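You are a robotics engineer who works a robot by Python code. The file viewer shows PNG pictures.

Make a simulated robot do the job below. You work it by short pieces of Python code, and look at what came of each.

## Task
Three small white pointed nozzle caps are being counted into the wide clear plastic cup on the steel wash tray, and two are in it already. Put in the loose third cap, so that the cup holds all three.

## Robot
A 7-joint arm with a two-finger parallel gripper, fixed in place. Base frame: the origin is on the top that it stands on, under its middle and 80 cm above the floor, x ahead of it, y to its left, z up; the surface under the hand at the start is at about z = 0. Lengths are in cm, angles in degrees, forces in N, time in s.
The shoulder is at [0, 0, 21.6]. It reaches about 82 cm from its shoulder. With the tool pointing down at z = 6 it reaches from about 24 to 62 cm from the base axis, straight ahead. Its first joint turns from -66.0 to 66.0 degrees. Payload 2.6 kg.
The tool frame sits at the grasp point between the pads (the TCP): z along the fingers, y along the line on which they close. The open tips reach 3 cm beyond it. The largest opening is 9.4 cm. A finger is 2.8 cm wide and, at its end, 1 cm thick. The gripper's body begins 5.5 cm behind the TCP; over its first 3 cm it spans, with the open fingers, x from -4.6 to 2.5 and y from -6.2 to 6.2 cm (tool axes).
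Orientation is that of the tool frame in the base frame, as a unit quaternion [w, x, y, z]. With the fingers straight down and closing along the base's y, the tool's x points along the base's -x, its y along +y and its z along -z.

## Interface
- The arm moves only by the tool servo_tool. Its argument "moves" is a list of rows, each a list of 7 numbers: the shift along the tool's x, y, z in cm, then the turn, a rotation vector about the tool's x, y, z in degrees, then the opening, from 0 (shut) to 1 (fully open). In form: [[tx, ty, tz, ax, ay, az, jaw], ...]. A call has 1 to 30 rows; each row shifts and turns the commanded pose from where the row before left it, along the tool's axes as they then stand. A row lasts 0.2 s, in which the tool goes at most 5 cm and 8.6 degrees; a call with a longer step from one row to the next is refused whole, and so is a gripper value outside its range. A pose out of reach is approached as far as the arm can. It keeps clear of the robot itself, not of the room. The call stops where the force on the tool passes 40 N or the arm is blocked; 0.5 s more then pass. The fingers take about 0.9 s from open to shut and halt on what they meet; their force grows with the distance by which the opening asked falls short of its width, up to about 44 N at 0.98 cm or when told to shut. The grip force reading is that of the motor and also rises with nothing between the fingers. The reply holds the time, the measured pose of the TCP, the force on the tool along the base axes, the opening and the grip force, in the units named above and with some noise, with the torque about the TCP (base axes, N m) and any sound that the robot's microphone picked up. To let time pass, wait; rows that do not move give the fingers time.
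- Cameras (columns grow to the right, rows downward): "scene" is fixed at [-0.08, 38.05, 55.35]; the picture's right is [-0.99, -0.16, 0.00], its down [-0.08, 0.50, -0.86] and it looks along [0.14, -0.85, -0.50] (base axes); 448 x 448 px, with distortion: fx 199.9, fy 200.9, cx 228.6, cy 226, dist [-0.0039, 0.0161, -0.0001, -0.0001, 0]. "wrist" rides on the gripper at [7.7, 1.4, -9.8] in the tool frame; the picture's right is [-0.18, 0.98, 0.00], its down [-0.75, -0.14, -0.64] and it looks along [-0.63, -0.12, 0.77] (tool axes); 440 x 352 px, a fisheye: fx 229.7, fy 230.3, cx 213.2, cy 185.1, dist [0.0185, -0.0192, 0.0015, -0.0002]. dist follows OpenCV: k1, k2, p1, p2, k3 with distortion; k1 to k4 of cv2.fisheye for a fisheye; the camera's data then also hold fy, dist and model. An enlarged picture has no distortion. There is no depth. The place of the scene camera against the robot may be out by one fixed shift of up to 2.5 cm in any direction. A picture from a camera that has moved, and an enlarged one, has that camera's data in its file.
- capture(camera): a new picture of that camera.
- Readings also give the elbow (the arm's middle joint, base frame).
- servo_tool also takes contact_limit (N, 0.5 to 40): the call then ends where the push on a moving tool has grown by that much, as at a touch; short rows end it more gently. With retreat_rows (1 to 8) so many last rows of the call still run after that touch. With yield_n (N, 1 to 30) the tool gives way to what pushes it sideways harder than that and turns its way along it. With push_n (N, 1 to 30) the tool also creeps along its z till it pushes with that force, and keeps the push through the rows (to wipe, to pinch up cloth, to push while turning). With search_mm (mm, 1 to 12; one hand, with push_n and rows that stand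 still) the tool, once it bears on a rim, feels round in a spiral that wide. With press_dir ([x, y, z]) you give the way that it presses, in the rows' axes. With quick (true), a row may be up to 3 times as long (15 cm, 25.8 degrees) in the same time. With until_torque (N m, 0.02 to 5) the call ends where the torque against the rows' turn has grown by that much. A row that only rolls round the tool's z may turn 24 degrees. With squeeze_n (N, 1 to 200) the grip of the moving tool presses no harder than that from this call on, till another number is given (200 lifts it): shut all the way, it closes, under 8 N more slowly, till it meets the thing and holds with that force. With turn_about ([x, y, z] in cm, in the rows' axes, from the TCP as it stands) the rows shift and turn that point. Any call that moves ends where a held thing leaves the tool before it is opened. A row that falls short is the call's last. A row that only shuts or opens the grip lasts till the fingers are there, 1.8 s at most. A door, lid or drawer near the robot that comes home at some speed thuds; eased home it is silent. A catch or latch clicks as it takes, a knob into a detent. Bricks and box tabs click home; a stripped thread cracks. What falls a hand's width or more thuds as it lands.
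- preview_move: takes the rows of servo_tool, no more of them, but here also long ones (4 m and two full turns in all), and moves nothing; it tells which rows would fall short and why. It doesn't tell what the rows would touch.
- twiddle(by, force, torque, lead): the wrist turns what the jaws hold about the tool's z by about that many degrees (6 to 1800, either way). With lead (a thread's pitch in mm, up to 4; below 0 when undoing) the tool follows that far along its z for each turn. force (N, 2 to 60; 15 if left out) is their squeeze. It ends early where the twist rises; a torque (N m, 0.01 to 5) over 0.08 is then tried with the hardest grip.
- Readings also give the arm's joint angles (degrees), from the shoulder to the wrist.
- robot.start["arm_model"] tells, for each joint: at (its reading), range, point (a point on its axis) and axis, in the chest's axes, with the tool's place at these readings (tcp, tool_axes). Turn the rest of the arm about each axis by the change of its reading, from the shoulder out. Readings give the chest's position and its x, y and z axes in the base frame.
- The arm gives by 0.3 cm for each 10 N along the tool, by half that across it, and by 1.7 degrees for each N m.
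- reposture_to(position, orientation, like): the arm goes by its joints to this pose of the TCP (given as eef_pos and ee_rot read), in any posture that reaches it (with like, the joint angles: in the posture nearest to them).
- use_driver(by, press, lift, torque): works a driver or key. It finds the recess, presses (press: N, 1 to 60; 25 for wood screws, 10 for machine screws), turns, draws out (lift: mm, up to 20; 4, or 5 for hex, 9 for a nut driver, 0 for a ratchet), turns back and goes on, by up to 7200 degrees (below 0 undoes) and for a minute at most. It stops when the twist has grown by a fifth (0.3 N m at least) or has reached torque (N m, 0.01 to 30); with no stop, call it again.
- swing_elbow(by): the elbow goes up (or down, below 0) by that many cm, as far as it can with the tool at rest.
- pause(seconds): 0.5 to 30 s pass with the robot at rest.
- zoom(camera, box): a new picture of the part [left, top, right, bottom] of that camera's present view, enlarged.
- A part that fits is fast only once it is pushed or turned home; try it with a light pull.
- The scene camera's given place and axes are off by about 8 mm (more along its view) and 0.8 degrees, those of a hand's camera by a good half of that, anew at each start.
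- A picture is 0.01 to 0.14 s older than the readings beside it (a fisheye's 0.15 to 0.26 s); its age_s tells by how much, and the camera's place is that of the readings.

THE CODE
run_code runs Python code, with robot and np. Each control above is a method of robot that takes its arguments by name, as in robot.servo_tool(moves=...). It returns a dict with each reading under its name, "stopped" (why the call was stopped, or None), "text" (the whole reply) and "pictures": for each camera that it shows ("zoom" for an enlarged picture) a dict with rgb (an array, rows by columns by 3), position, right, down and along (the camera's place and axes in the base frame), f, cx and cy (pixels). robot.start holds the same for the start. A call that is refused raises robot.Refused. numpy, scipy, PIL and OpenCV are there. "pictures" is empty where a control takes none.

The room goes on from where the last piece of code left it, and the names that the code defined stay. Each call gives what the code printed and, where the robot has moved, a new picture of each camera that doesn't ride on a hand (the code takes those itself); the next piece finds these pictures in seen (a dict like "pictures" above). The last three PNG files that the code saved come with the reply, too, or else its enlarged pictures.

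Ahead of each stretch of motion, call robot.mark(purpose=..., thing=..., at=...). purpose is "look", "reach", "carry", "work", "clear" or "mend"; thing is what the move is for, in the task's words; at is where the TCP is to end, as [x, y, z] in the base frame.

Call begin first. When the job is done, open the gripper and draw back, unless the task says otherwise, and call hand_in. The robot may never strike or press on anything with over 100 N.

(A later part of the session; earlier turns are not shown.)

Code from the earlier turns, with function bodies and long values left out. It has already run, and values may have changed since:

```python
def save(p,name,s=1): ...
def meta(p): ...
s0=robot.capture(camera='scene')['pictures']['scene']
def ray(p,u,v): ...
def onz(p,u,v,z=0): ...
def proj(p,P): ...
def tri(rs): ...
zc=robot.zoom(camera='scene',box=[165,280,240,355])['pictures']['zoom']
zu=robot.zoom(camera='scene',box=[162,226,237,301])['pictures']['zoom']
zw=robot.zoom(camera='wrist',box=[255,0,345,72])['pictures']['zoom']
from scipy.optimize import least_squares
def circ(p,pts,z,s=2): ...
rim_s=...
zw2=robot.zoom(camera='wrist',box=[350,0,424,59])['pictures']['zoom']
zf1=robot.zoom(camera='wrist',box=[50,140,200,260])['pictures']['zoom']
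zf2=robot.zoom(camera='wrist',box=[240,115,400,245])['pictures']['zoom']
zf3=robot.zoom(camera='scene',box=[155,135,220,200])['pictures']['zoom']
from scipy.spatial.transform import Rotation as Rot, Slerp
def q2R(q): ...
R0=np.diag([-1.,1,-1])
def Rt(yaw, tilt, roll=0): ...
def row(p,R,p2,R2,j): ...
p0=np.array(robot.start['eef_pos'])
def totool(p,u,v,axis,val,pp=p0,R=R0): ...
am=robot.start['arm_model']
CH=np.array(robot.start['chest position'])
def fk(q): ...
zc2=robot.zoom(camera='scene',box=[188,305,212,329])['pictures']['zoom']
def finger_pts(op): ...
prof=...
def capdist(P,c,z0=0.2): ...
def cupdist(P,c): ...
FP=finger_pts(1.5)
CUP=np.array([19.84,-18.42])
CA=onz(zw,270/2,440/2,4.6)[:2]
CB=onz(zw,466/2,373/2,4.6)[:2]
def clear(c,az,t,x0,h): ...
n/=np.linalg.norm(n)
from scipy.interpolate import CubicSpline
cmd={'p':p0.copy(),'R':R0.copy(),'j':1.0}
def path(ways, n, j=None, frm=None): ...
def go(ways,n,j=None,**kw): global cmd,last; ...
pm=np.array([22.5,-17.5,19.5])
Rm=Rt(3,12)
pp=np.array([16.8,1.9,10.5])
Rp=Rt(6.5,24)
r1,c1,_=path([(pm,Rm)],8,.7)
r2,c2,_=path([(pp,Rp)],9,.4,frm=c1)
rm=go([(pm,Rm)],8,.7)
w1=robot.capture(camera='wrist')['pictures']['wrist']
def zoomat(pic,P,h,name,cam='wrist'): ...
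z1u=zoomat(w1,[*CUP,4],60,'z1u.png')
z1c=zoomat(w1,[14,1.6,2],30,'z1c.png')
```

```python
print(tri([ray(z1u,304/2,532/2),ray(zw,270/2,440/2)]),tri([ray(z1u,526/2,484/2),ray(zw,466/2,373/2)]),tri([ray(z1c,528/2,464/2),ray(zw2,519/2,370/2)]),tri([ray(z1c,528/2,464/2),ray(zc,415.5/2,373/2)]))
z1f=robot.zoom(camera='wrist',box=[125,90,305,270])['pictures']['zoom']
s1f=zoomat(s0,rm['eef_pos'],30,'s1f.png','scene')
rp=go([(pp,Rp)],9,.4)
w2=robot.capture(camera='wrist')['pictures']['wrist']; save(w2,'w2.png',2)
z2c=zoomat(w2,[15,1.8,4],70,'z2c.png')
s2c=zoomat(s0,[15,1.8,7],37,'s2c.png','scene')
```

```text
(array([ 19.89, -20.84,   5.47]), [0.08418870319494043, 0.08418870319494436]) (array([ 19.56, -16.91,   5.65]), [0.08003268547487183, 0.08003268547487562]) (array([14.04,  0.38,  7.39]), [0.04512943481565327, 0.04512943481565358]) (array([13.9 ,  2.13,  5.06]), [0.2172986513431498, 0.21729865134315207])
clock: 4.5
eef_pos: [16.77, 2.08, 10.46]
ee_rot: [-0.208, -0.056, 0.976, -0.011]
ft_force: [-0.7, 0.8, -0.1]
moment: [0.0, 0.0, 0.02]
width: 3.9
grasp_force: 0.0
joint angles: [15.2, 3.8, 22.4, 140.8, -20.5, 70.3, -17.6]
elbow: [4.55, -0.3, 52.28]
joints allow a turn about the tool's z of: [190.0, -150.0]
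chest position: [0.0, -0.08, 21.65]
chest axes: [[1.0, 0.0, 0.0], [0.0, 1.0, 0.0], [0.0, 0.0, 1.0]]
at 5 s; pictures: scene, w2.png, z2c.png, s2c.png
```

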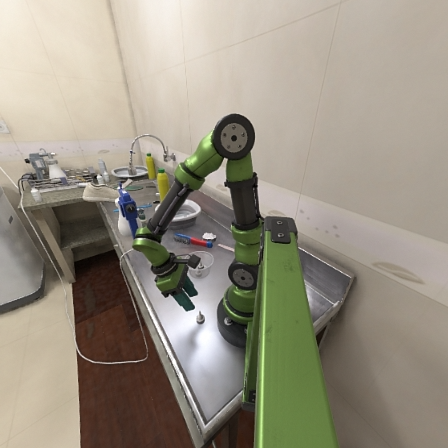

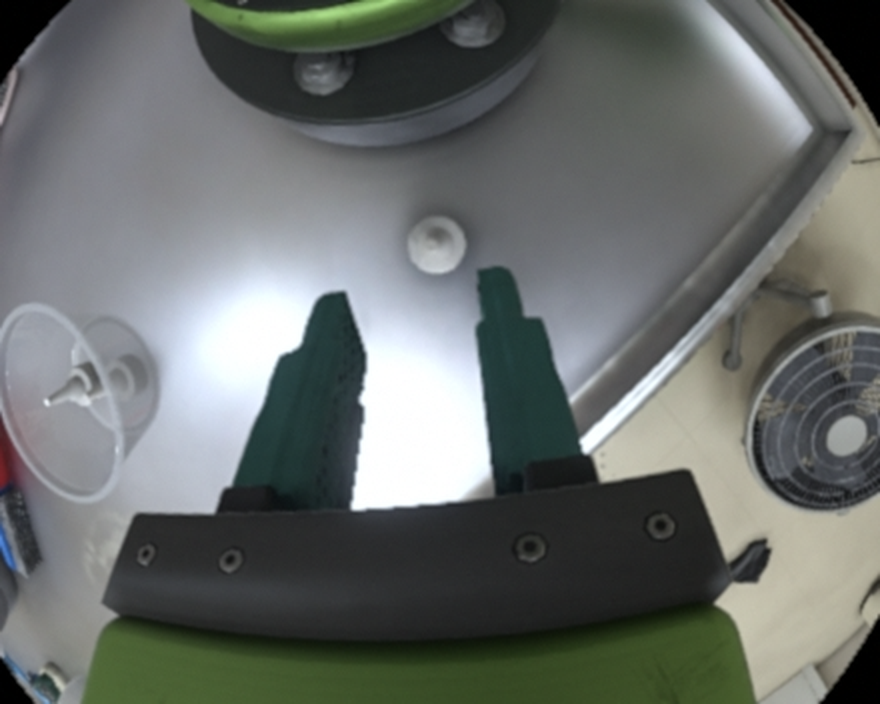

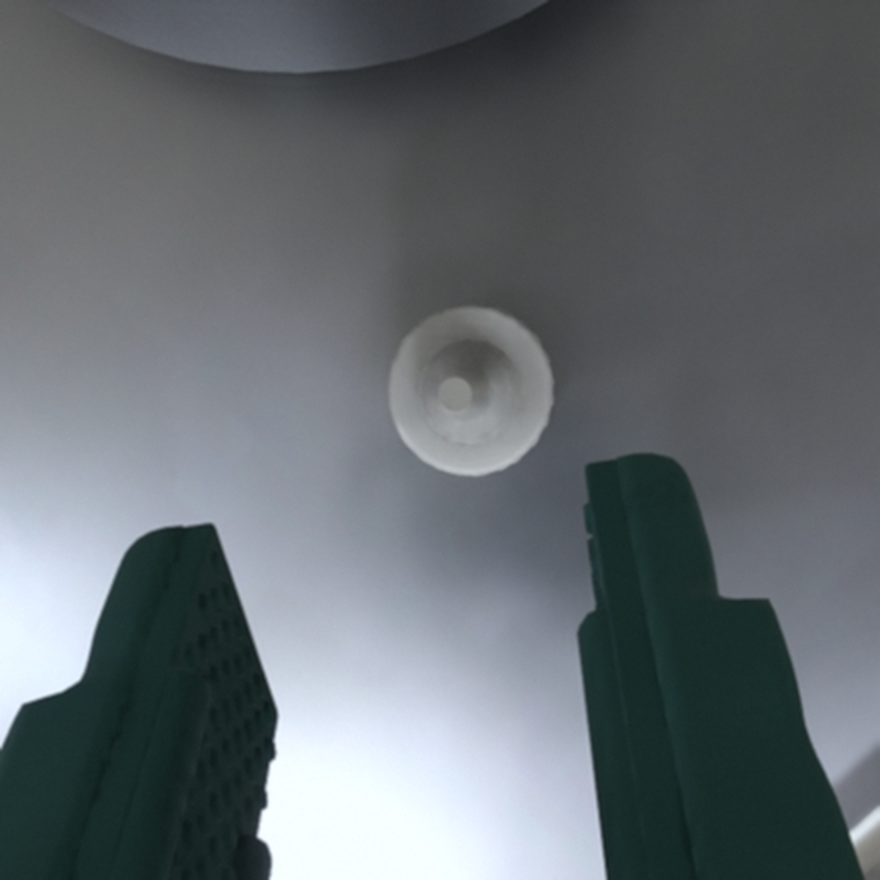

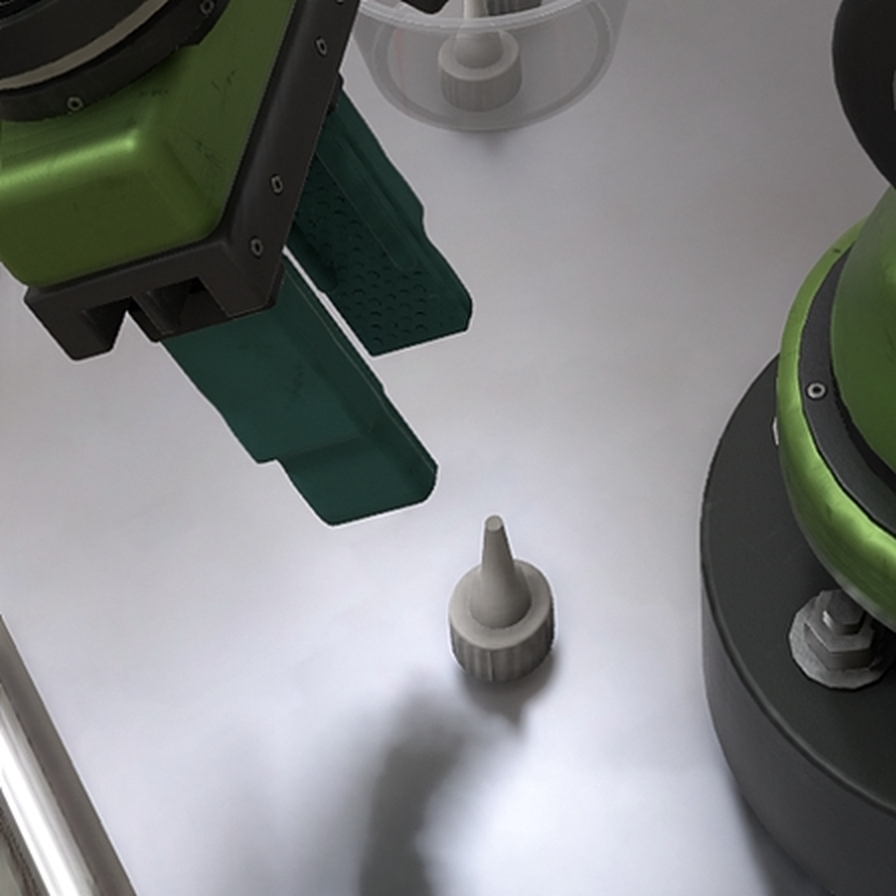

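```python
z2u=zoomat(w2,[*CUP,4],37,'z2u.png')
save(s1f,'s1f.png',2);save(z1f,'z1f.png',2)
np.set_printoptions(precision=3)
for i in range(3):
    r=robot.capture(camera='wrist');print(r['text'][:200],r['pictures']['wrist']['position'],r['pictures']['wrist']['along'])
for nm in 'w0 zw zw2 zf1 zf2 w1 z1u z1c z1f w2 z2c z2u'.split(): print(nm,globals()[nm]['position'],globals()[nm]['along'])
print(rp['pictures'].keys())
```

```text
taken [13.64  3.19 22.56] [ 0.276 -0.086 -0.957]
taken [13.64  3.19 22.56] [ 0.276 -0.086 -0.957]
taken [13.64  3.19 22.56] [ 0.276 -0.086 -0.957]
w0 [ 18.89 -32.02  42.31] [ 0.631 -0.119 -0.767]
zw [ 18.89 -32.02  42.31] [ 0.631 -0.119 -0.767]
zw2 [ 18.89 -32.02  42.31] [ 0.631 -0.119 -0.767]
zf1 [ 18.89 -32.02  42.31] [ 0.631 -0.119 -0.767]
zf2 [ 18.89 -32.02  42.31] [ 0.631 -0.119 -0.767]
w1 [ 16.98 -16.24  30.48] [ 0.459 -0.096 -0.883]
z1u [ 16.98 -16.24  30.48] [ 0.459 -0.096 -0.883]
z1c [ 16.98 -16.24  30.48] [ 0.459 -0.096 -0.883]
z1f [ 16.98 -16.24  30.48] [ 0.459 -0.096 -0.883]
w2 [13.64  3.19 22.56] [ 0.276 -0.086 -0.957]
z2c [13.64  3.19 22.56] [ 0.276 -0.086 -0.957]
z2u [13.64  3.19 22.56] [ 0.276 -0.086 -0.957]
dict_keys([])
at 5 s; pictures: z2u.png, s1f.png, z1f.png
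```

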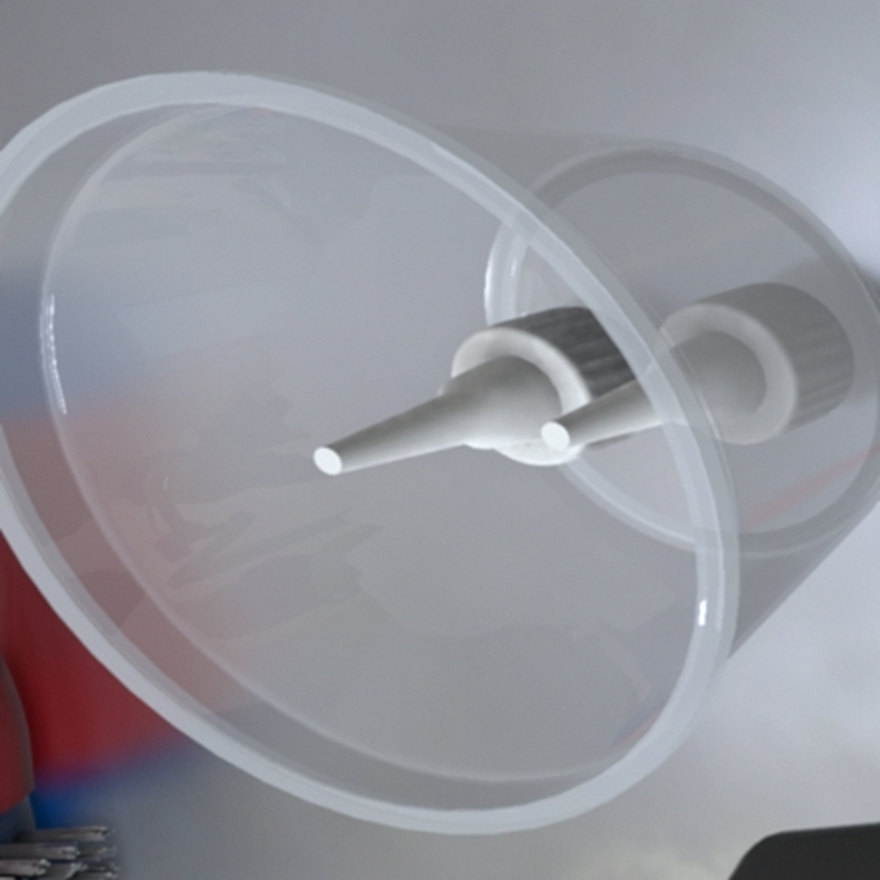

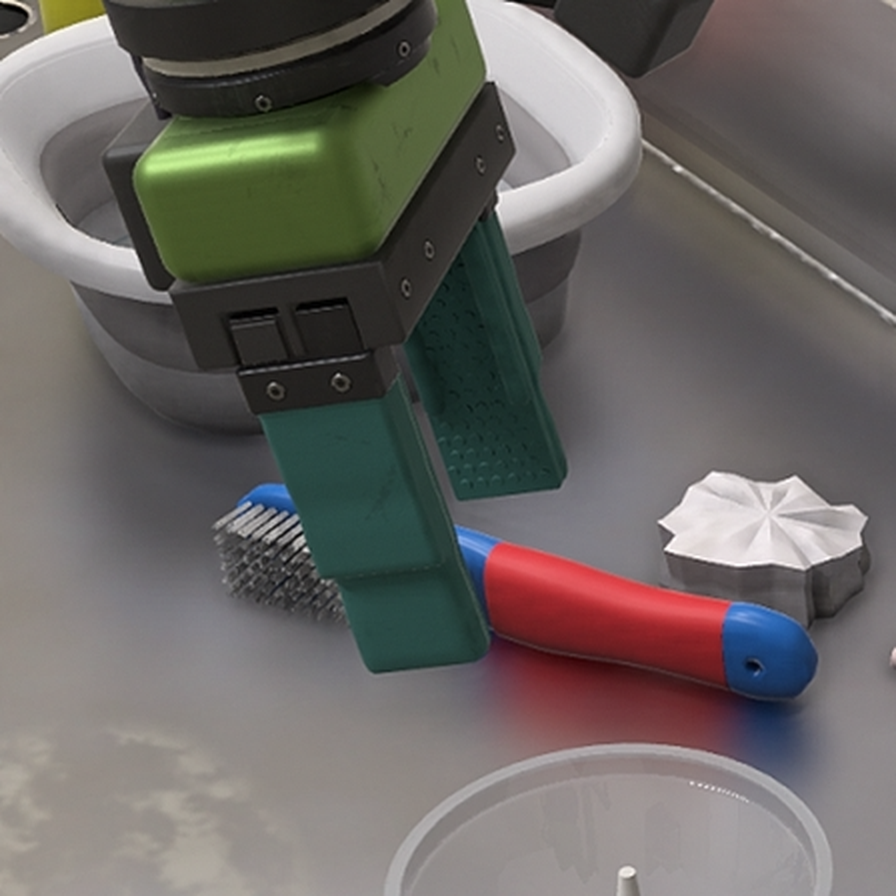

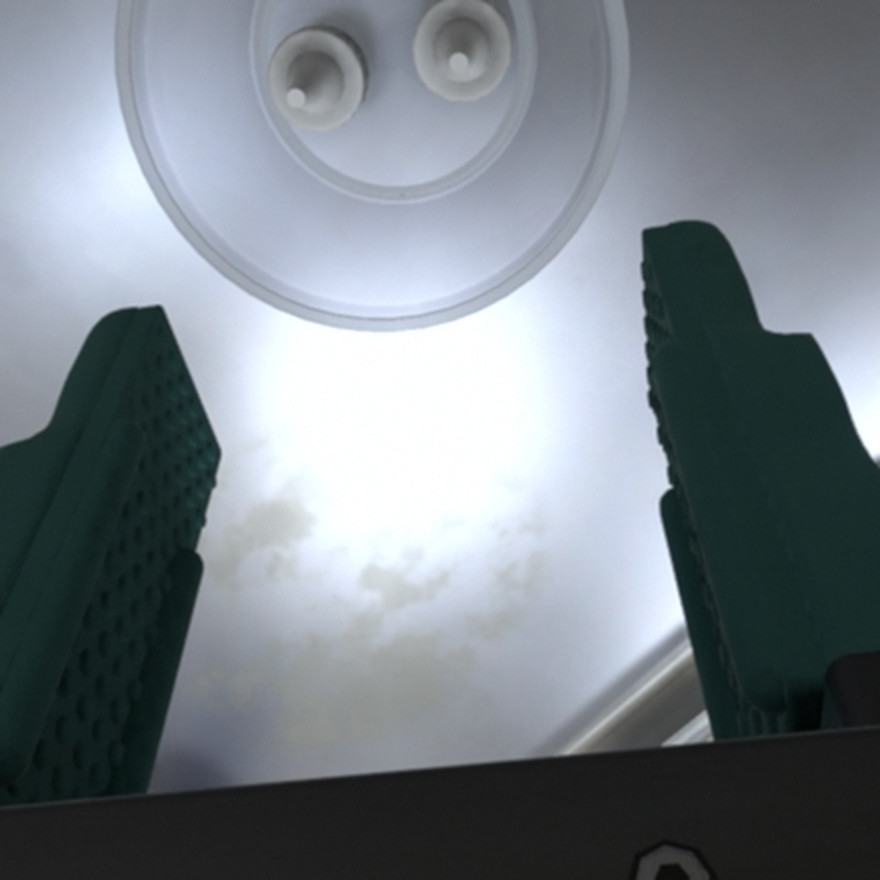

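```python
poses=[robot.start,rm,rp]
# (pic, pose index, wrist?, point name, u, v)
obs=[(zw,0,1,'A',270,440),(zw,0,1,'B',466,373),(zw2,0,1,'C',519,370),
(z1u,1,1,'A',304,532),(z1u,1,1,'B',526,484),(z1c,1,1,'C',528,464),
(z2u,2,1,'A',327.5,460.5),(z2u,2,1,'B',555,436),(z2c,2,1,'C',454.5,393.5),
(zu,0,0,'A',454,401),(zu,0,0,'B',431,480),(zc2,0,0,'C',440.5,262.5),
(zf1,0,1,'L+',556,197),(zf1,0,1,'L-',631,350),(zf2,0,1,'R+',185,240),
(z1f,1,1,'L+',161,305),(z1f,1,1,'L-',221,455),(z1f,1,1,'R+',642,229),
(z2c,2,1,'L+',214,523),(z2c,2,1,'L-',278,712),(z2c,2,1,'R+',585,464),
(zf3,0,0,'L+',558,690),(zf3,0,0,'L-',471,685),(s1f,1,0,'L+',560,489),(s1f,1,0,'L-',458,500),(s2c,2,0,'L+',468,330),(s2c,2,0,'L-',372,356)]
def fixcam(p,x,k,wr):
    q=dict(p);Rc=np.array([p['right'],p['down'],p['along']]).T
    if wr:
        R=q2R(poses[k]['ee_rot']) if isinstance(k,int) else q2R(k['ee_rot'])
        dp=x[23+6*k:29+6*k] if isinstance(k,int) else np.zeros(6)
        q['position']=p['position']+R@x[0:3]+dp[:3]
        Rc=Rot.from_rotvec(dp[3:],degrees=True).as_matrix()@Rc@Rot.from_rotvec(x[3:6],degrees=True).as_matrix()
    else:
        q['position']=p['position']+x[6:9];Rc=Rc@Rot.from_rotvec(x[9:12],degrees=True).as_matrix()
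    q['right'],q['down'],q['along']=Rc.T;return q
def point(nm,x,k):
    if nm=='A':return np.array([x[15],x[16],x[19]])
    if nm=='B':return np.array([x[17],x[18],x[19]])
    if nm=='C':return x[20:23]
    ps=poses[k];s=-1 if nm[0]=='L' else 1;sx=1 if nm[1]=='+' else -1
    return np.array(ps['eef_pos'])+x[23+6*k:26+6*k]+q2R(ps['ee_rot'])@np.array([sx*x[12],s*(ps['width']/2+x[14]),x[13]])
def res(x,show=False):
    r=[]
    for p,k,wr,nm,u,v in obs:
        q=fixcam(p,x,k,wr);o,d=ray(q,u/2-.25,v/2-.25);e=np.cross(point(nm,x,k)-o,d)
        if show:print(nm,k,wr,round(float(np.linalg.norm(e)),3),end='; ')
        r+=list(e/0.05)
    r+=list(x[0:3]/.4)+list(x[3:6]/.45)+list(x[6:9]/1.5)+list(x[9:12]/.8)+[(x[12]-1.35)/.1,(x[13]-3)/.06,(x[14]-.05)/.15]
    for k in range(len(poses)): r+=list(x[23+6*k:26+6*k]/.07)+list(x[26+6*k:29+6*k]/.1)
    return np.array(r)
x=np.zeros(23+6*len(poses));x[12:23]=[1.4,3,0,20,-20.5,19.7,-16.5,4.6,14,2,4.5]
sol=least_squares(res,x);X=sol.x;res(X,1);sd=np.sqrt(np.diag(np.linalg.inv(sol.jac.T@sol.jac)))
print('\n',sol.cost);print('wrist',X[:6],'scene',X[6:12],'finger',X[12:15],'pts',X[15:23],sd[15:23],X[23:])
q=fixcam(zc2,X,0,0)
for z in (-.3,0,.3): print(z,circ(q,[(327,580),(345,632),(400,672),(460,681),(530,660),(580,610),(600,540)],z))
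for z in (1.2,1.4,1.6): print(z,circ(q,[(325,500),(345,552),(390,585),(440,595),(510,578),(570,527),(591,470),(560,387),(505,358),(365,410)],z))
Cc=X[20:23]
print('cap tip in tool',q2R(rp['ee_rot']).T@(Cc-rp['eef_pos']-X[35:38]))
for ps in poses: print(fk(ps['joint angles'])[0],ps['eef_pos'])
```

```text
A 0 1 0.007; B 0 1 0.01; C 0 1 0.027; A 1 1 0.012; B 1 1 0.008; C 1 1 0.019; A 2 1 0.015; B 2 1 0.009; C 2 1 0.013; A 0 0 0.015; B 0 0 0.015; C 0 0 0.009; L+ 0 1 0.028; L- 0 1 0.037; R+ 0 1 0.029; L+ 1 1 0.078; L- 1 1 0.039; R+ 1 1 0.094; L+ 2 1 0.062; L- 2 1 0.028; R+ 2 1 0.067; L+ 0 0 0.002; L- 0 0 0.018; L+ 1 0 0.022; L- 1 0 0.039; L+ 2 0 0.014; L- 2 0 0.015; 
 17.163801006296616
wrist [ 0.264  0.287  0.484 -0.379 -0.13  -0.538] scene [-0.342  2.284  1.474  0.344  0.879 -0.387] finger [1.374 2.993 0.108] pts [ 19.759 -20.849  19.413 -16.858   4.67   13.416   2.217   4.352] [0.092 0.081 0.087 0.077 0.146 0.083 0.082 0.175] [ 0.01  -0.009 -0.044 -0.046  0.109  0.02  -0.013 -0.005  0.028 -0.018
 -0.26  -0.002  0.005  0.009  0.012  0.034  0.14  -0.015]
-0.3 (array([13.498,  2.066,  1.336]), np.float64(0.012040943957429828))
0 (array([13.425,  2.267,  1.329]), np.float64(0.01197770805970566))
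0.3 (array([13.352,  2.468,  1.322]), np.float64(0.01191447221626607))
1.2 (array([13.414,  2.219,  1.285]), np.float64(0.06005645856104436))
1.4 (array([13.364,  2.356,  1.281]), np.float64(0.05984052114920191))
1.6 (array([13.314,  2.493,  1.276]), np.float64(0.05962458375552826))
cap tip in tool [0.538 0.499 6.944]
[ 26.54  -33.517  32.599] [26.51, -33.53, 32.62]
[ 22.598 -17.478  19.466] [22.66, -17.51, 19.33]
[16.728  1.968 10.608] [16.77, 2.08, 10.46]
at 5 s; pictures: none, as the robot has not moved
```

```python
np.set_printoptions(precision=2)
CA=X[15:17];CB=X[17:19]
q1=fixcam(z1u,X,1,1);q2=fixcam(z2u,X,2,1);q0=fixcam(zw,X,0,1);qs=fixcam(zu,X,0,0)
rim1=[(56,470),(85,320),(160,200),(280,120),(400,98),(540,125),(650,205),(730,335),(759,490),(730,630),(660,740),(550,825),(425,851),(290,825),(170,745),(90,630)]
rim2=[(0,150),(90,90),(200,71),(330,90),(440,135),(560,222),(660,345),(720,470),(739,590),(700,735),(600,812),(480,833),(330,805),(180,730),(60,625)]
for z in (6.2,6.4,6.6): print(z,circ(q1,rim1,z),circ(q2,rim2,z),circ(qs,rim_s,z))
print('floor inner',circ(q1,[(264,440),(300,345),(360,298),(430,284),(520,308),(580,370),(606,470),(580,565),(520,630),(440,653),(360,632),(300,580)],.3))
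for t in (22,23,24,25,26):
    R=Rt(9,t);p=np.array([*Cc[:2],2.8])-R@np.array([.2,0,3])
    rows,c,_=path([(p,R)],6,.25)
    print(t,p,robot.preview_move(moves=rows)['text'][:150])
```

```text
6.2 (array([ 19.57, -18.85,   5.8 ]), np.float64(0.06288949300172764)) (array([ 19.56, -18.62,   5.83]), np.float64(0.1147242441890981)) (array([ 19.54, -18.69,   5.9 ]), np.float64(0.13482067450220558))
6.4 (array([ 19.54, -18.83,   5.75]), np.float64(0.0623630179109238)) (array([ 19.48, -18.35,   5.76]), np.float64(0.11329366505276006)) (array([ 19.46, -18.46,   5.88]), np.float64(0.13428803868184236))
6.6 (array([ 19.52, -18.8 ,   5.7 ]), np.float64(0.0618365428194485)) (array([ 19.4 , -18.07,   5.69]), np.float64(0.1118630858773777)) (array([ 19.38, -18.23,   5.85]), np.float64(0.13375540267353792))
floor inner (array([ 19.57, -18.86,   3.5 ]), np.float64(0.039038465868168615))
22 [14.71  2.42  5.51] would fall short: row 6 (row 6: joint 4 at its end (1 is at the shoulder); short by 0.6 cm and 0.0 degrees; no clear posture reaches the last pose fro
23 [14.76  2.43  5.48] every row is in reach
24 [14.8   2.44  5.46] every row is in reach
25 [14.85  2.44  5.43] every row is in reach
26 [14.89  2.45  5.41] every row is in reach
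at 5 s; pictures: scene
```

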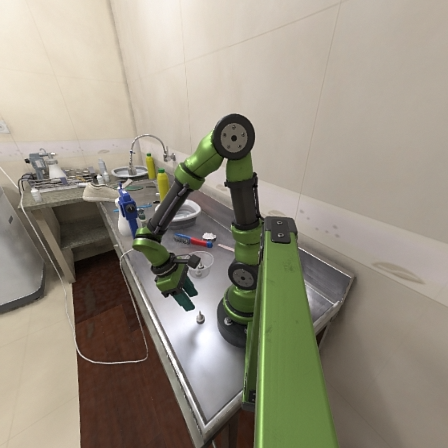

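```python
CUP=np.array([19.58,-18.86])
Rg=Rt(8,24);pg=np.array([*Cc[:2],2.8])-Rg@np.array([.15,0,3])
robot.mark(purpose='reach',thing='loose third nozzle cap',at=list(map(float,pg)))
rg=go([(pg,Rg)],6,.27)
w3=robot.capture(camera='wrist')['pictures']['wrist']
z3c=zoomat(w3,Cc,50,'z3c.png')
s3c=zoomat(s0,[14.5,1.8,4],20,'s3c.png','scene')
print(q2R(rg['ee_rot']).T@(Cc-rg['eef_pos']))
print(proj(fixcam(z3c,X,rg,1),Cc)*2)
```

```text
clock: 6.2
eef_pos: [14.72, 2.5, 5.38]
ee_rot: [-0.21, -0.069, 0.975, -0.015]
ft_force: [1.1, -0.3, 0.1]
moment: [0.0, 0.03, -0.02]
width: 2.48
grasp_force: 0.0
joint angles: [12.5, 12.7, 22.4, 146.4, -19.5, 53.9, -7.5]
elbow: [9.36, -1.1, 51.35]
joints allow a turn about the tool's z of: [190.0, -200.0]
chest position: [0.0, -0.08, 21.65]
chest axes: [[1.0, 0.0, 0.0], [0.0, 1.0, 0.0], [0.0, 0.0, 1.0]]
[ 0.79 -0.1   1.48]
[[414.35 528.21]]
at 6 s; pictures: scene, z3c.png, s3c.png
```

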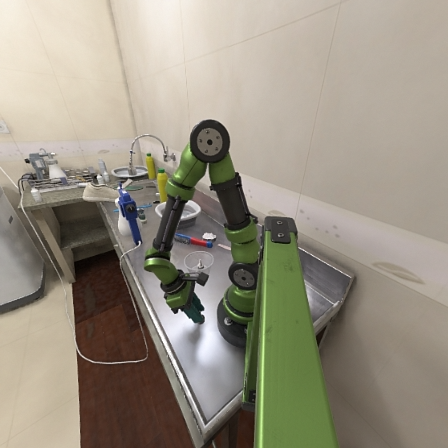

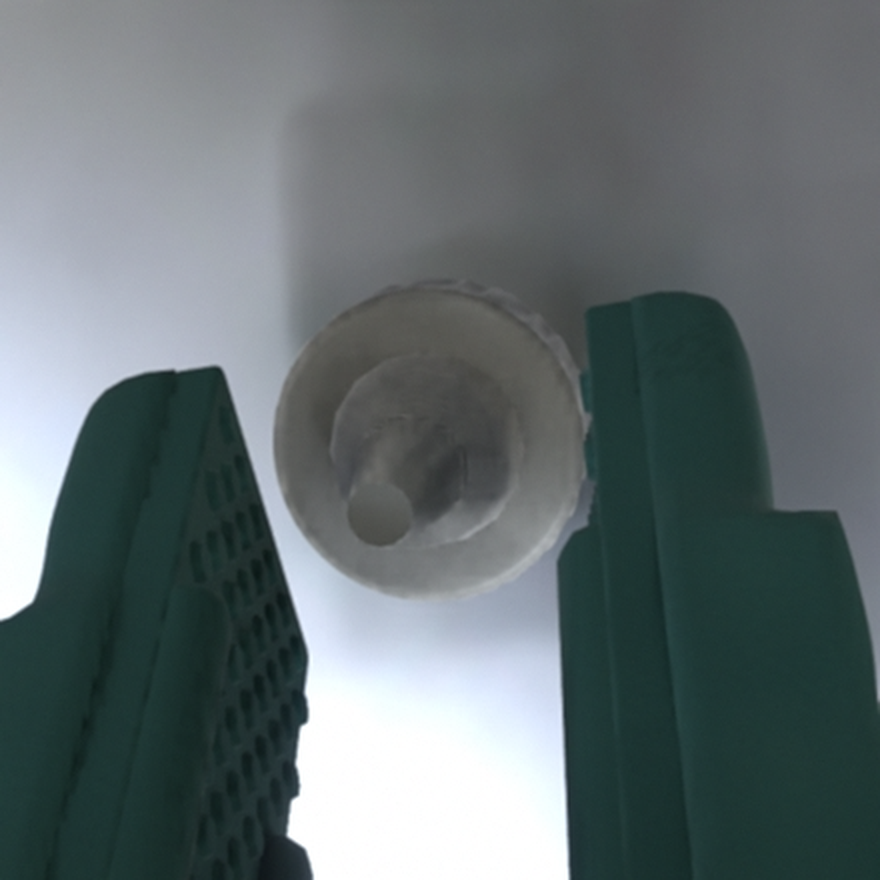

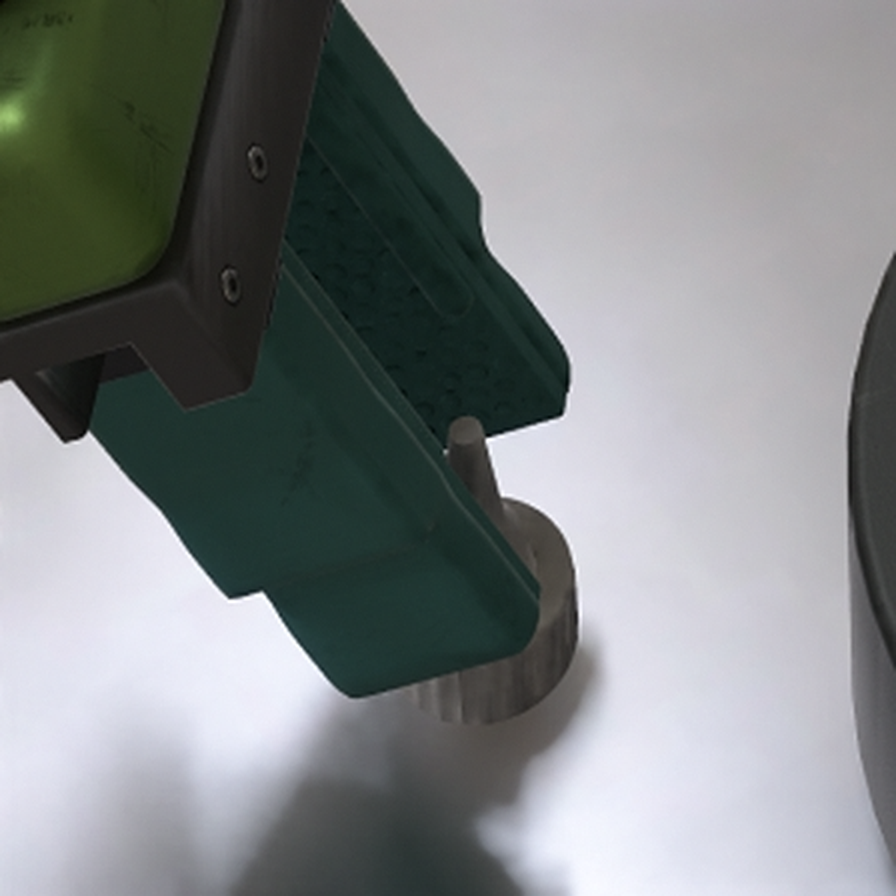

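```python
q=fixcam(z3c,X,rg,1);Rm_=q2R(rg['ee_rot']);pm_=np.array(rg['eef_pos'])
print('cam in tool',Rm_.T@(z3c['position']-pm_))
for nm,(u,v) in dict(Lp=(221,366),Lm=(309,655),Rp=(586,308)).items(): print(nm,totool(q,u/2-.25,v/2-.25,2,3,pm_,Rm_))
print('tip',totool(q,380/2-.25,514/2-.25,2,1.48,pm_,Rm_),onz(q,380/2,514/2,4.35))
print(circ(q,[(273,440),(300,355),(360,305),(440,288),(520,320),(570,380),(585,460),(550,545),(490,588),(425,600),(350,580),(295,520)],1.2))
qs3=fixcam(s3c,X,0,0)
print(proj(qs3,[pm_+Rm_@np.array([1.37,-1.35,3]),Cc])*2)
print(fk(rg['joint angles'])[0])
for nm,ps in (('zw',robot.start),('z1u',rm),('z2c',rp)): print(q2R(ps['ee_rot']).T@(globals()[nm]['position']-ps['eef_pos']))
```

```text
cam in tool [ 7.72  1.36 -9.67]
Lp [ 1.41 -1.45  3.  ]
Lm [-1.3  -1.44  3.  ]
Rp [1.41 1.22 3.  ]
tip [ 0.95 -0.3   1.48] [13.32  1.99  4.35]
(array([13.33,  2.  ,  1.3 ]), np.float64(0.017092237746027195))
[[565.08 404.94]
 [465.22 427.77]]
[14.75  2.41  5.44]
[ 7.62  1.51 -9.69]
[ 7.83  1.54 -9.72]
[ 7.66  1.48 -9.83]
at 6 s; pictures: none, as the robot has not moved
```

```python
pg2=cmd['p']+cmd['R']@np.array([0,-0.2,0])
robot.mark(purpose='reach',thing='loose third nozzle cap',at=list(map(float,pg2)))
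rc=robot.servo_tool(moves=[[0,-0.2,0,0,0,0,0.2],[0,0,0,0,0,0,0]],squeeze_n=7)
cmd['p']=pg2;cmd['j']=0
print(rc['text'])
z4c=zoomat(w3,Cc,50,'z4c.png')
s4c=zoomat(s0,[14.5,1.8,4],20,'s4c.png','scene')
```

```text
clock: 7.9
eef_pos: [14.89, 2.26, 5.3]
ee_rot: [-0.206, -0.07, 0.976, -0.014]
ft_force: [0.0, 0.5, -0.9]
moment: [-0.01, 0.04, 0.02]
width: 0.66
grasp_force: 28.3
joint angles: [12.9, 12.5, 22.1, 146.5, -19.6, 53.6, -7.8]
elbow: [9.2, -1.21, 51.55]
joints allow a turn about the tool's z of: [190.0, -200.0]
chest position: [0.0, -0.08, 21.65]
chest axes: [[1.0, 0.0, 0.0], [0.0, 1.0, 0.0], [0.0, 0.0, 1.0]]
at 8 s; pictures: scene, z4c.png, s4c.png
```

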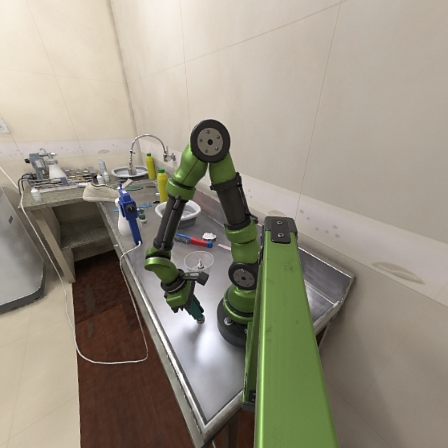

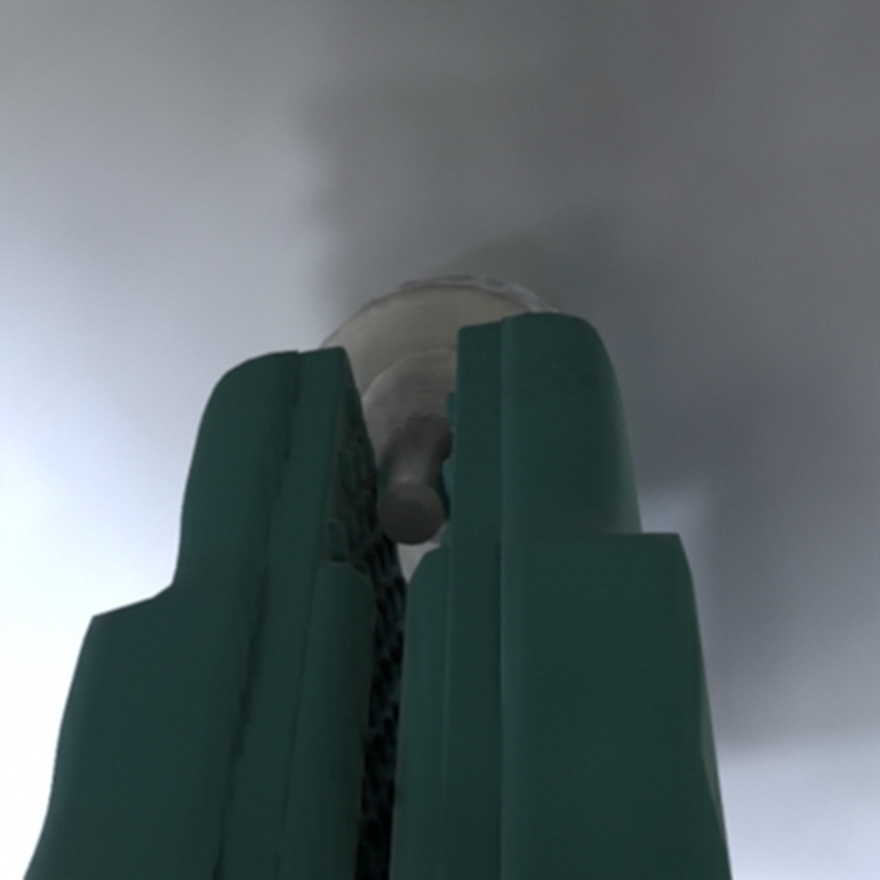

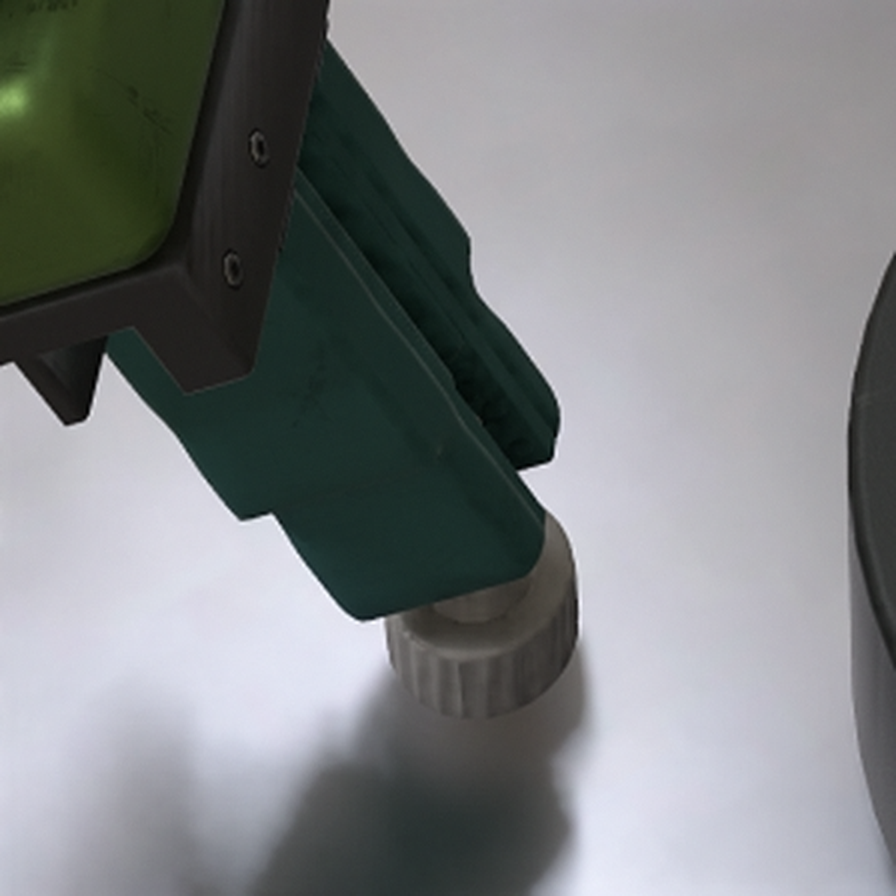

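```python
n=np.array([(CB-CA)[1],-(CB-CA)[0]]);n/=np.linalg.norm(n)
cpl=(CA+CB)/2-2.15*n
for az in (-30,-35,-40,-45,-50): print(az,clear(cpl,az,24,0.27,2.75))
base_t=np.array([-0.84,0,5.5])
Rpl=Rt(-40,24);ppl=np.array([*cpl,0.25])-Rpl@base_t
ph=ppl+np.array([0,0,6.0])
ways=[(cmd['p']+np.array([0.5,-0.6,4.5]),Rt(5,24)),(np.array([17.3,-6,14.2]),Rt(-13,24)),(np.array([18.6,-16.5,14.4]),Rt(-35,24)),(ph,Rpl)]
rows,c,pts=path(ways,15);print(cpl,ppl,pts)
robot.mark(purpose='carry',thing='loose third nozzle cap',at=list(map(float,ppl)))
rh=go(ways,15)
w5=robot.capture(camera='wrist')['pictures']['wrist']
z5c=zoomat(w3,Cc,50,'z5c.png')
z5u=zoomat(w5,[*CUP,4],85,'z5u.png')
s5u=zoomat(s0,[*CUP,6],24,'s5u.png','scene')
```

```text
-30 [0.24 0.58 0.51]
-35 [0.45 0.65 0.47]
-40 [0.5  0.71 0.45]
-45 [0.28 0.74 0.43]
-50 [0.14 0.77 0.42]
[ 17.44 -19.04] [ 18.57 -19.98   5.62] [[ 14.85   2.2    6.28]
 [ 14.97   2.14   7.58]
 [ 15.16   1.89   9.19]
 [ 15.48   1.1   10.81]
 [ 15.96  -0.46  12.17]
 [ 16.56  -2.72  13.23]
 [ 17.18  -5.42  14.05]
 [ 17.72  -8.23  14.74]
 [ 18.13 -10.92  15.19]
 [ 18.41 -13.36  15.25]
 [ 18.56 -15.46  14.84]
 [ 18.61 -17.17  14.01]
 [ 18.61 -18.48  13.01]
 [ 18.59 -19.42  12.15]
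 [ 18.57 -19.98  11.62]]
clock: 11.4
eef_pos: [18.55, -19.96, 11.67]
ee_rot: [-0.193, 0.335, 0.919, 0.07]
ft_force: [-0.5, -0.1, -0.5]
moment: [-0.02, 0.02, -0.01]
width: 0.66
grasp_force: 28.0
joint angles: [44.2, 17.2, -1.4, 119.0, -24.8, 79.9, -27.1]
elbow: [8.62, -8.34, 50.35]
joints allow a turn about the tool's z of: [320.0, -150.0]
chest position: [0.0, -0.08, 21.65]
chest axes: [[1.0, 0.0, 0.0], [0.0, 1.0, 0.0], [0.0, 0.0, 1.0]]
at 11 s; pictures: scene, z5c.png, z5u.png, s5u.png
```

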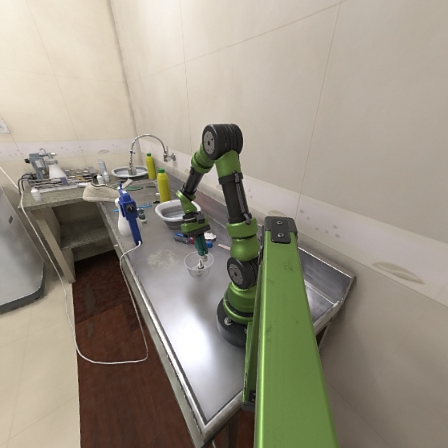

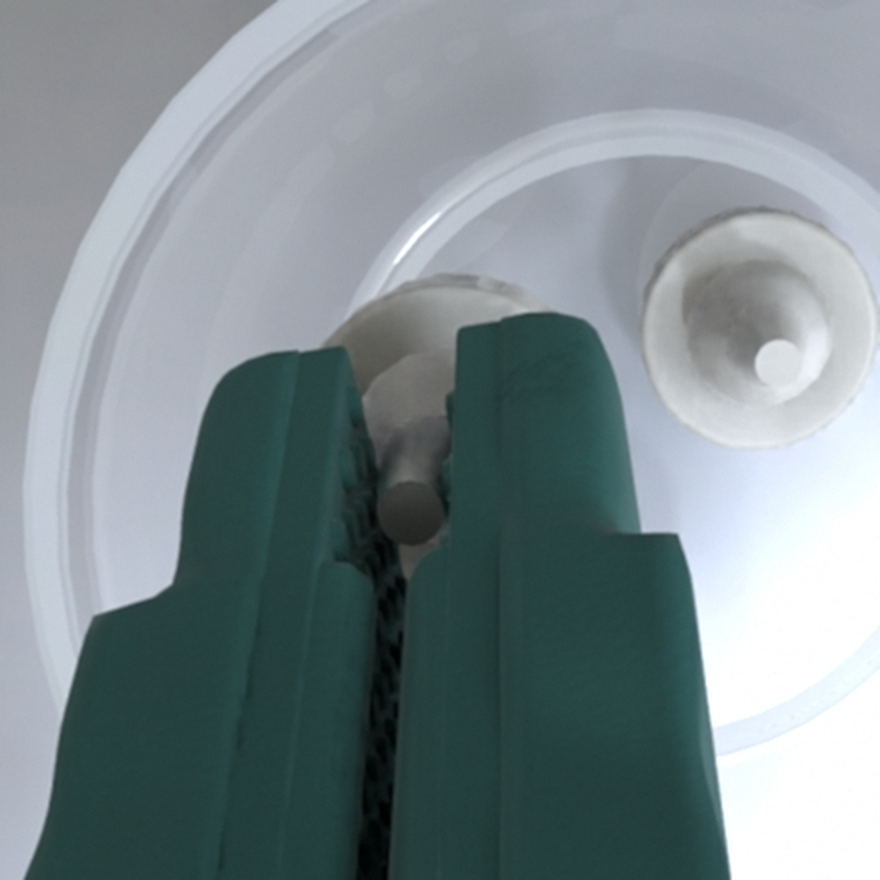

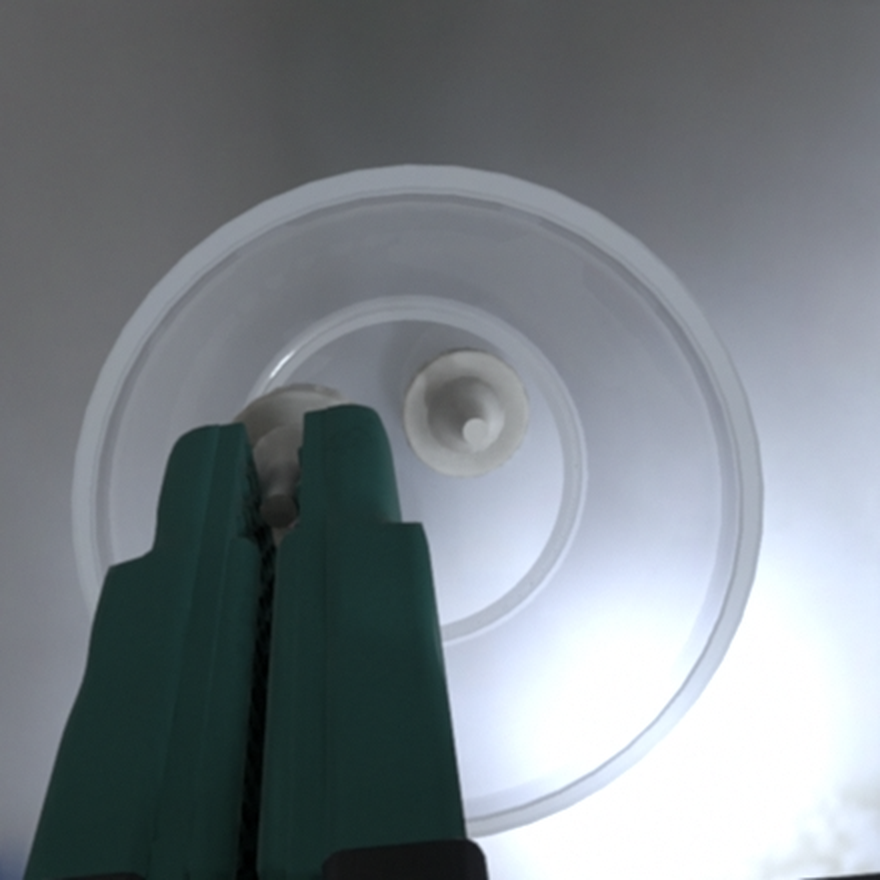

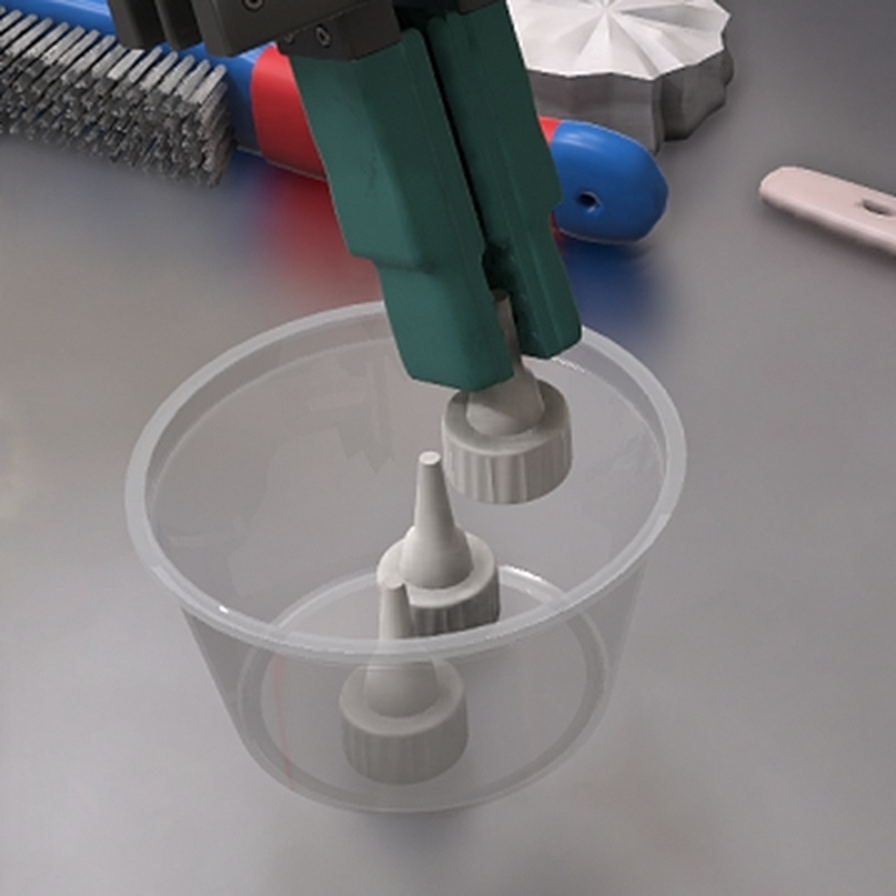

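```python
q=fixcam(z5c,X,rh,1);qu=fixcam(z5u,X,rh,1);qs=fixcam(s5u,X,0,0);Rm_=q2R(rh['ee_rot']);pm_=np.array(rh['eef_pos'])
print('cam in tool',Rm_.T@(z5c['position']-pm_))
print('B',onz(q,777/2-.25,362/2-.25,4.67),CB)
print('rim',circ(qu,[(71,500),(100,370),(170,265),(280,190),(420,164),(540,187),(650,260),(735,380),(764,520),(735,650),(660,755),(560,817),(480,837)],6.05),CUP)
print('held tip',tri([ray(q,411/2-.25,513/2-.25),ray(qs,499/2-.25,294/2-.25)]),pm_+Rm_@np.array([.95,0,1.48]),pm_+Rm_@base_t,cpl)
for z in (6.1,6.3,6.5):print('held bottom',circ(qs,[(445,468),(460,490),(480,500),(505,504),(540,497),(562,482),(572,462)],z))
for z in (0.1,.3,.5):print('B bottom',circ(qs,[(344,745),(358,769),(380,780),(405,783),(435,776),(458,760),(468,735)],z))
print('axis',Rm_@np.array([np.sin(np.radians(24)),0,-np.cos(np.radians(24))]))
```

```text
cam in tool [ 7.62  1.5  -9.87]
B [ 19.53 -17.01   4.67] [ 19.41 -16.86]
rim (array([ 19.78, -19.11,   5.97]), np.float64(0.09993233850611105)) [ 19.58 -18.86]
held tip (array([ 17.55, -19.21,  10.57]), [0.04491878167202064, 0.04491878167201976]) [ 17.43 -19.02  10.7 ] [ 17.44 -19.03   6.3 ] [ 17.44 -19.04]
held bottom (array([ 17.51, -19.3 ,   1.33]), np.float64(0.02384877328832502))
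held bottom (array([ 17.44, -19.06,   1.32]), np.float64(0.02375473970983588))
held bottom (array([ 17.37, -18.83,   1.32]), np.float64(0.02366070613799276))
B bottom (array([ 19.47, -17.05,   1.31]), np.float64(0.017570368321991436))
B bottom (array([ 19.4 , -16.85,   1.31]), np.float64(0.017508417885626626))
B bottom (array([ 19.33, -16.65,   1.3 ]), np.float64(0.017446467447286063))
axis [-0.  0.  1.]
at 11 s; pictures: none, as the robot has not moved
```

```python
robot.mark(purpose='carry',thing='loose third nozzle cap',at=list(map(float,ppl)))
dn=cmd['R'].T@np.array([0,0,-1.])
steps=[.5]*10+[.4,.25,.2,.12,.1]
rl=robot.servo_tool(moves=[[*map(float,dn*s),0,0,0,0] for s in steps],contact_limit=3)
print(rl['text'])
if rl['stopped']: cmd['p']=np.array(rl['eef_pos'])
else: cmd['p']=cmd['p']-np.array([0,0,sum(steps)])
w6=robot.capture(camera='wrist')['pictures']['wrist']
z6c=zoomat(w3,Cc,50,'z6c.png')
z6u=zoomat(w6,[*CUP,3],110,'z6u.png')
s6u=zoomat(s0,[*CUP,6],24,'s6u.png','scene')
```

```text
clock: 14.8
eef_pos: [18.6, -19.84, 5.74]
ee_rot: [-0.194, 0.335, 0.919, 0.069]
ft_force: [-0.4, -0.6, 0.4]
moment: [0.03, 0.0, 0.01]
width: 0.67
grasp_force: 28.3
joint angles: [43.9, 25.4, -1.6, 121.2, -20.3, 67.0, -22.4]
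elbow: [11.12, -10.94, 48.23]
joints allow a turn about the tool's z of: [320.0, -160.0]
chest position: [0.0, -0.08, 21.65]
chest axes: [[1.0, 0.0, 0.0], [0.0, 1.0, 0.0], [0.0, 0.0, 1.0]]
stopped in row 15: the force on the tool changed by as much as was asked; the commanded pose now lies on the row's line, as far along as the tool got
at 15 s; pictures: scene, z6c.png, z6u.png, s6u.png
```

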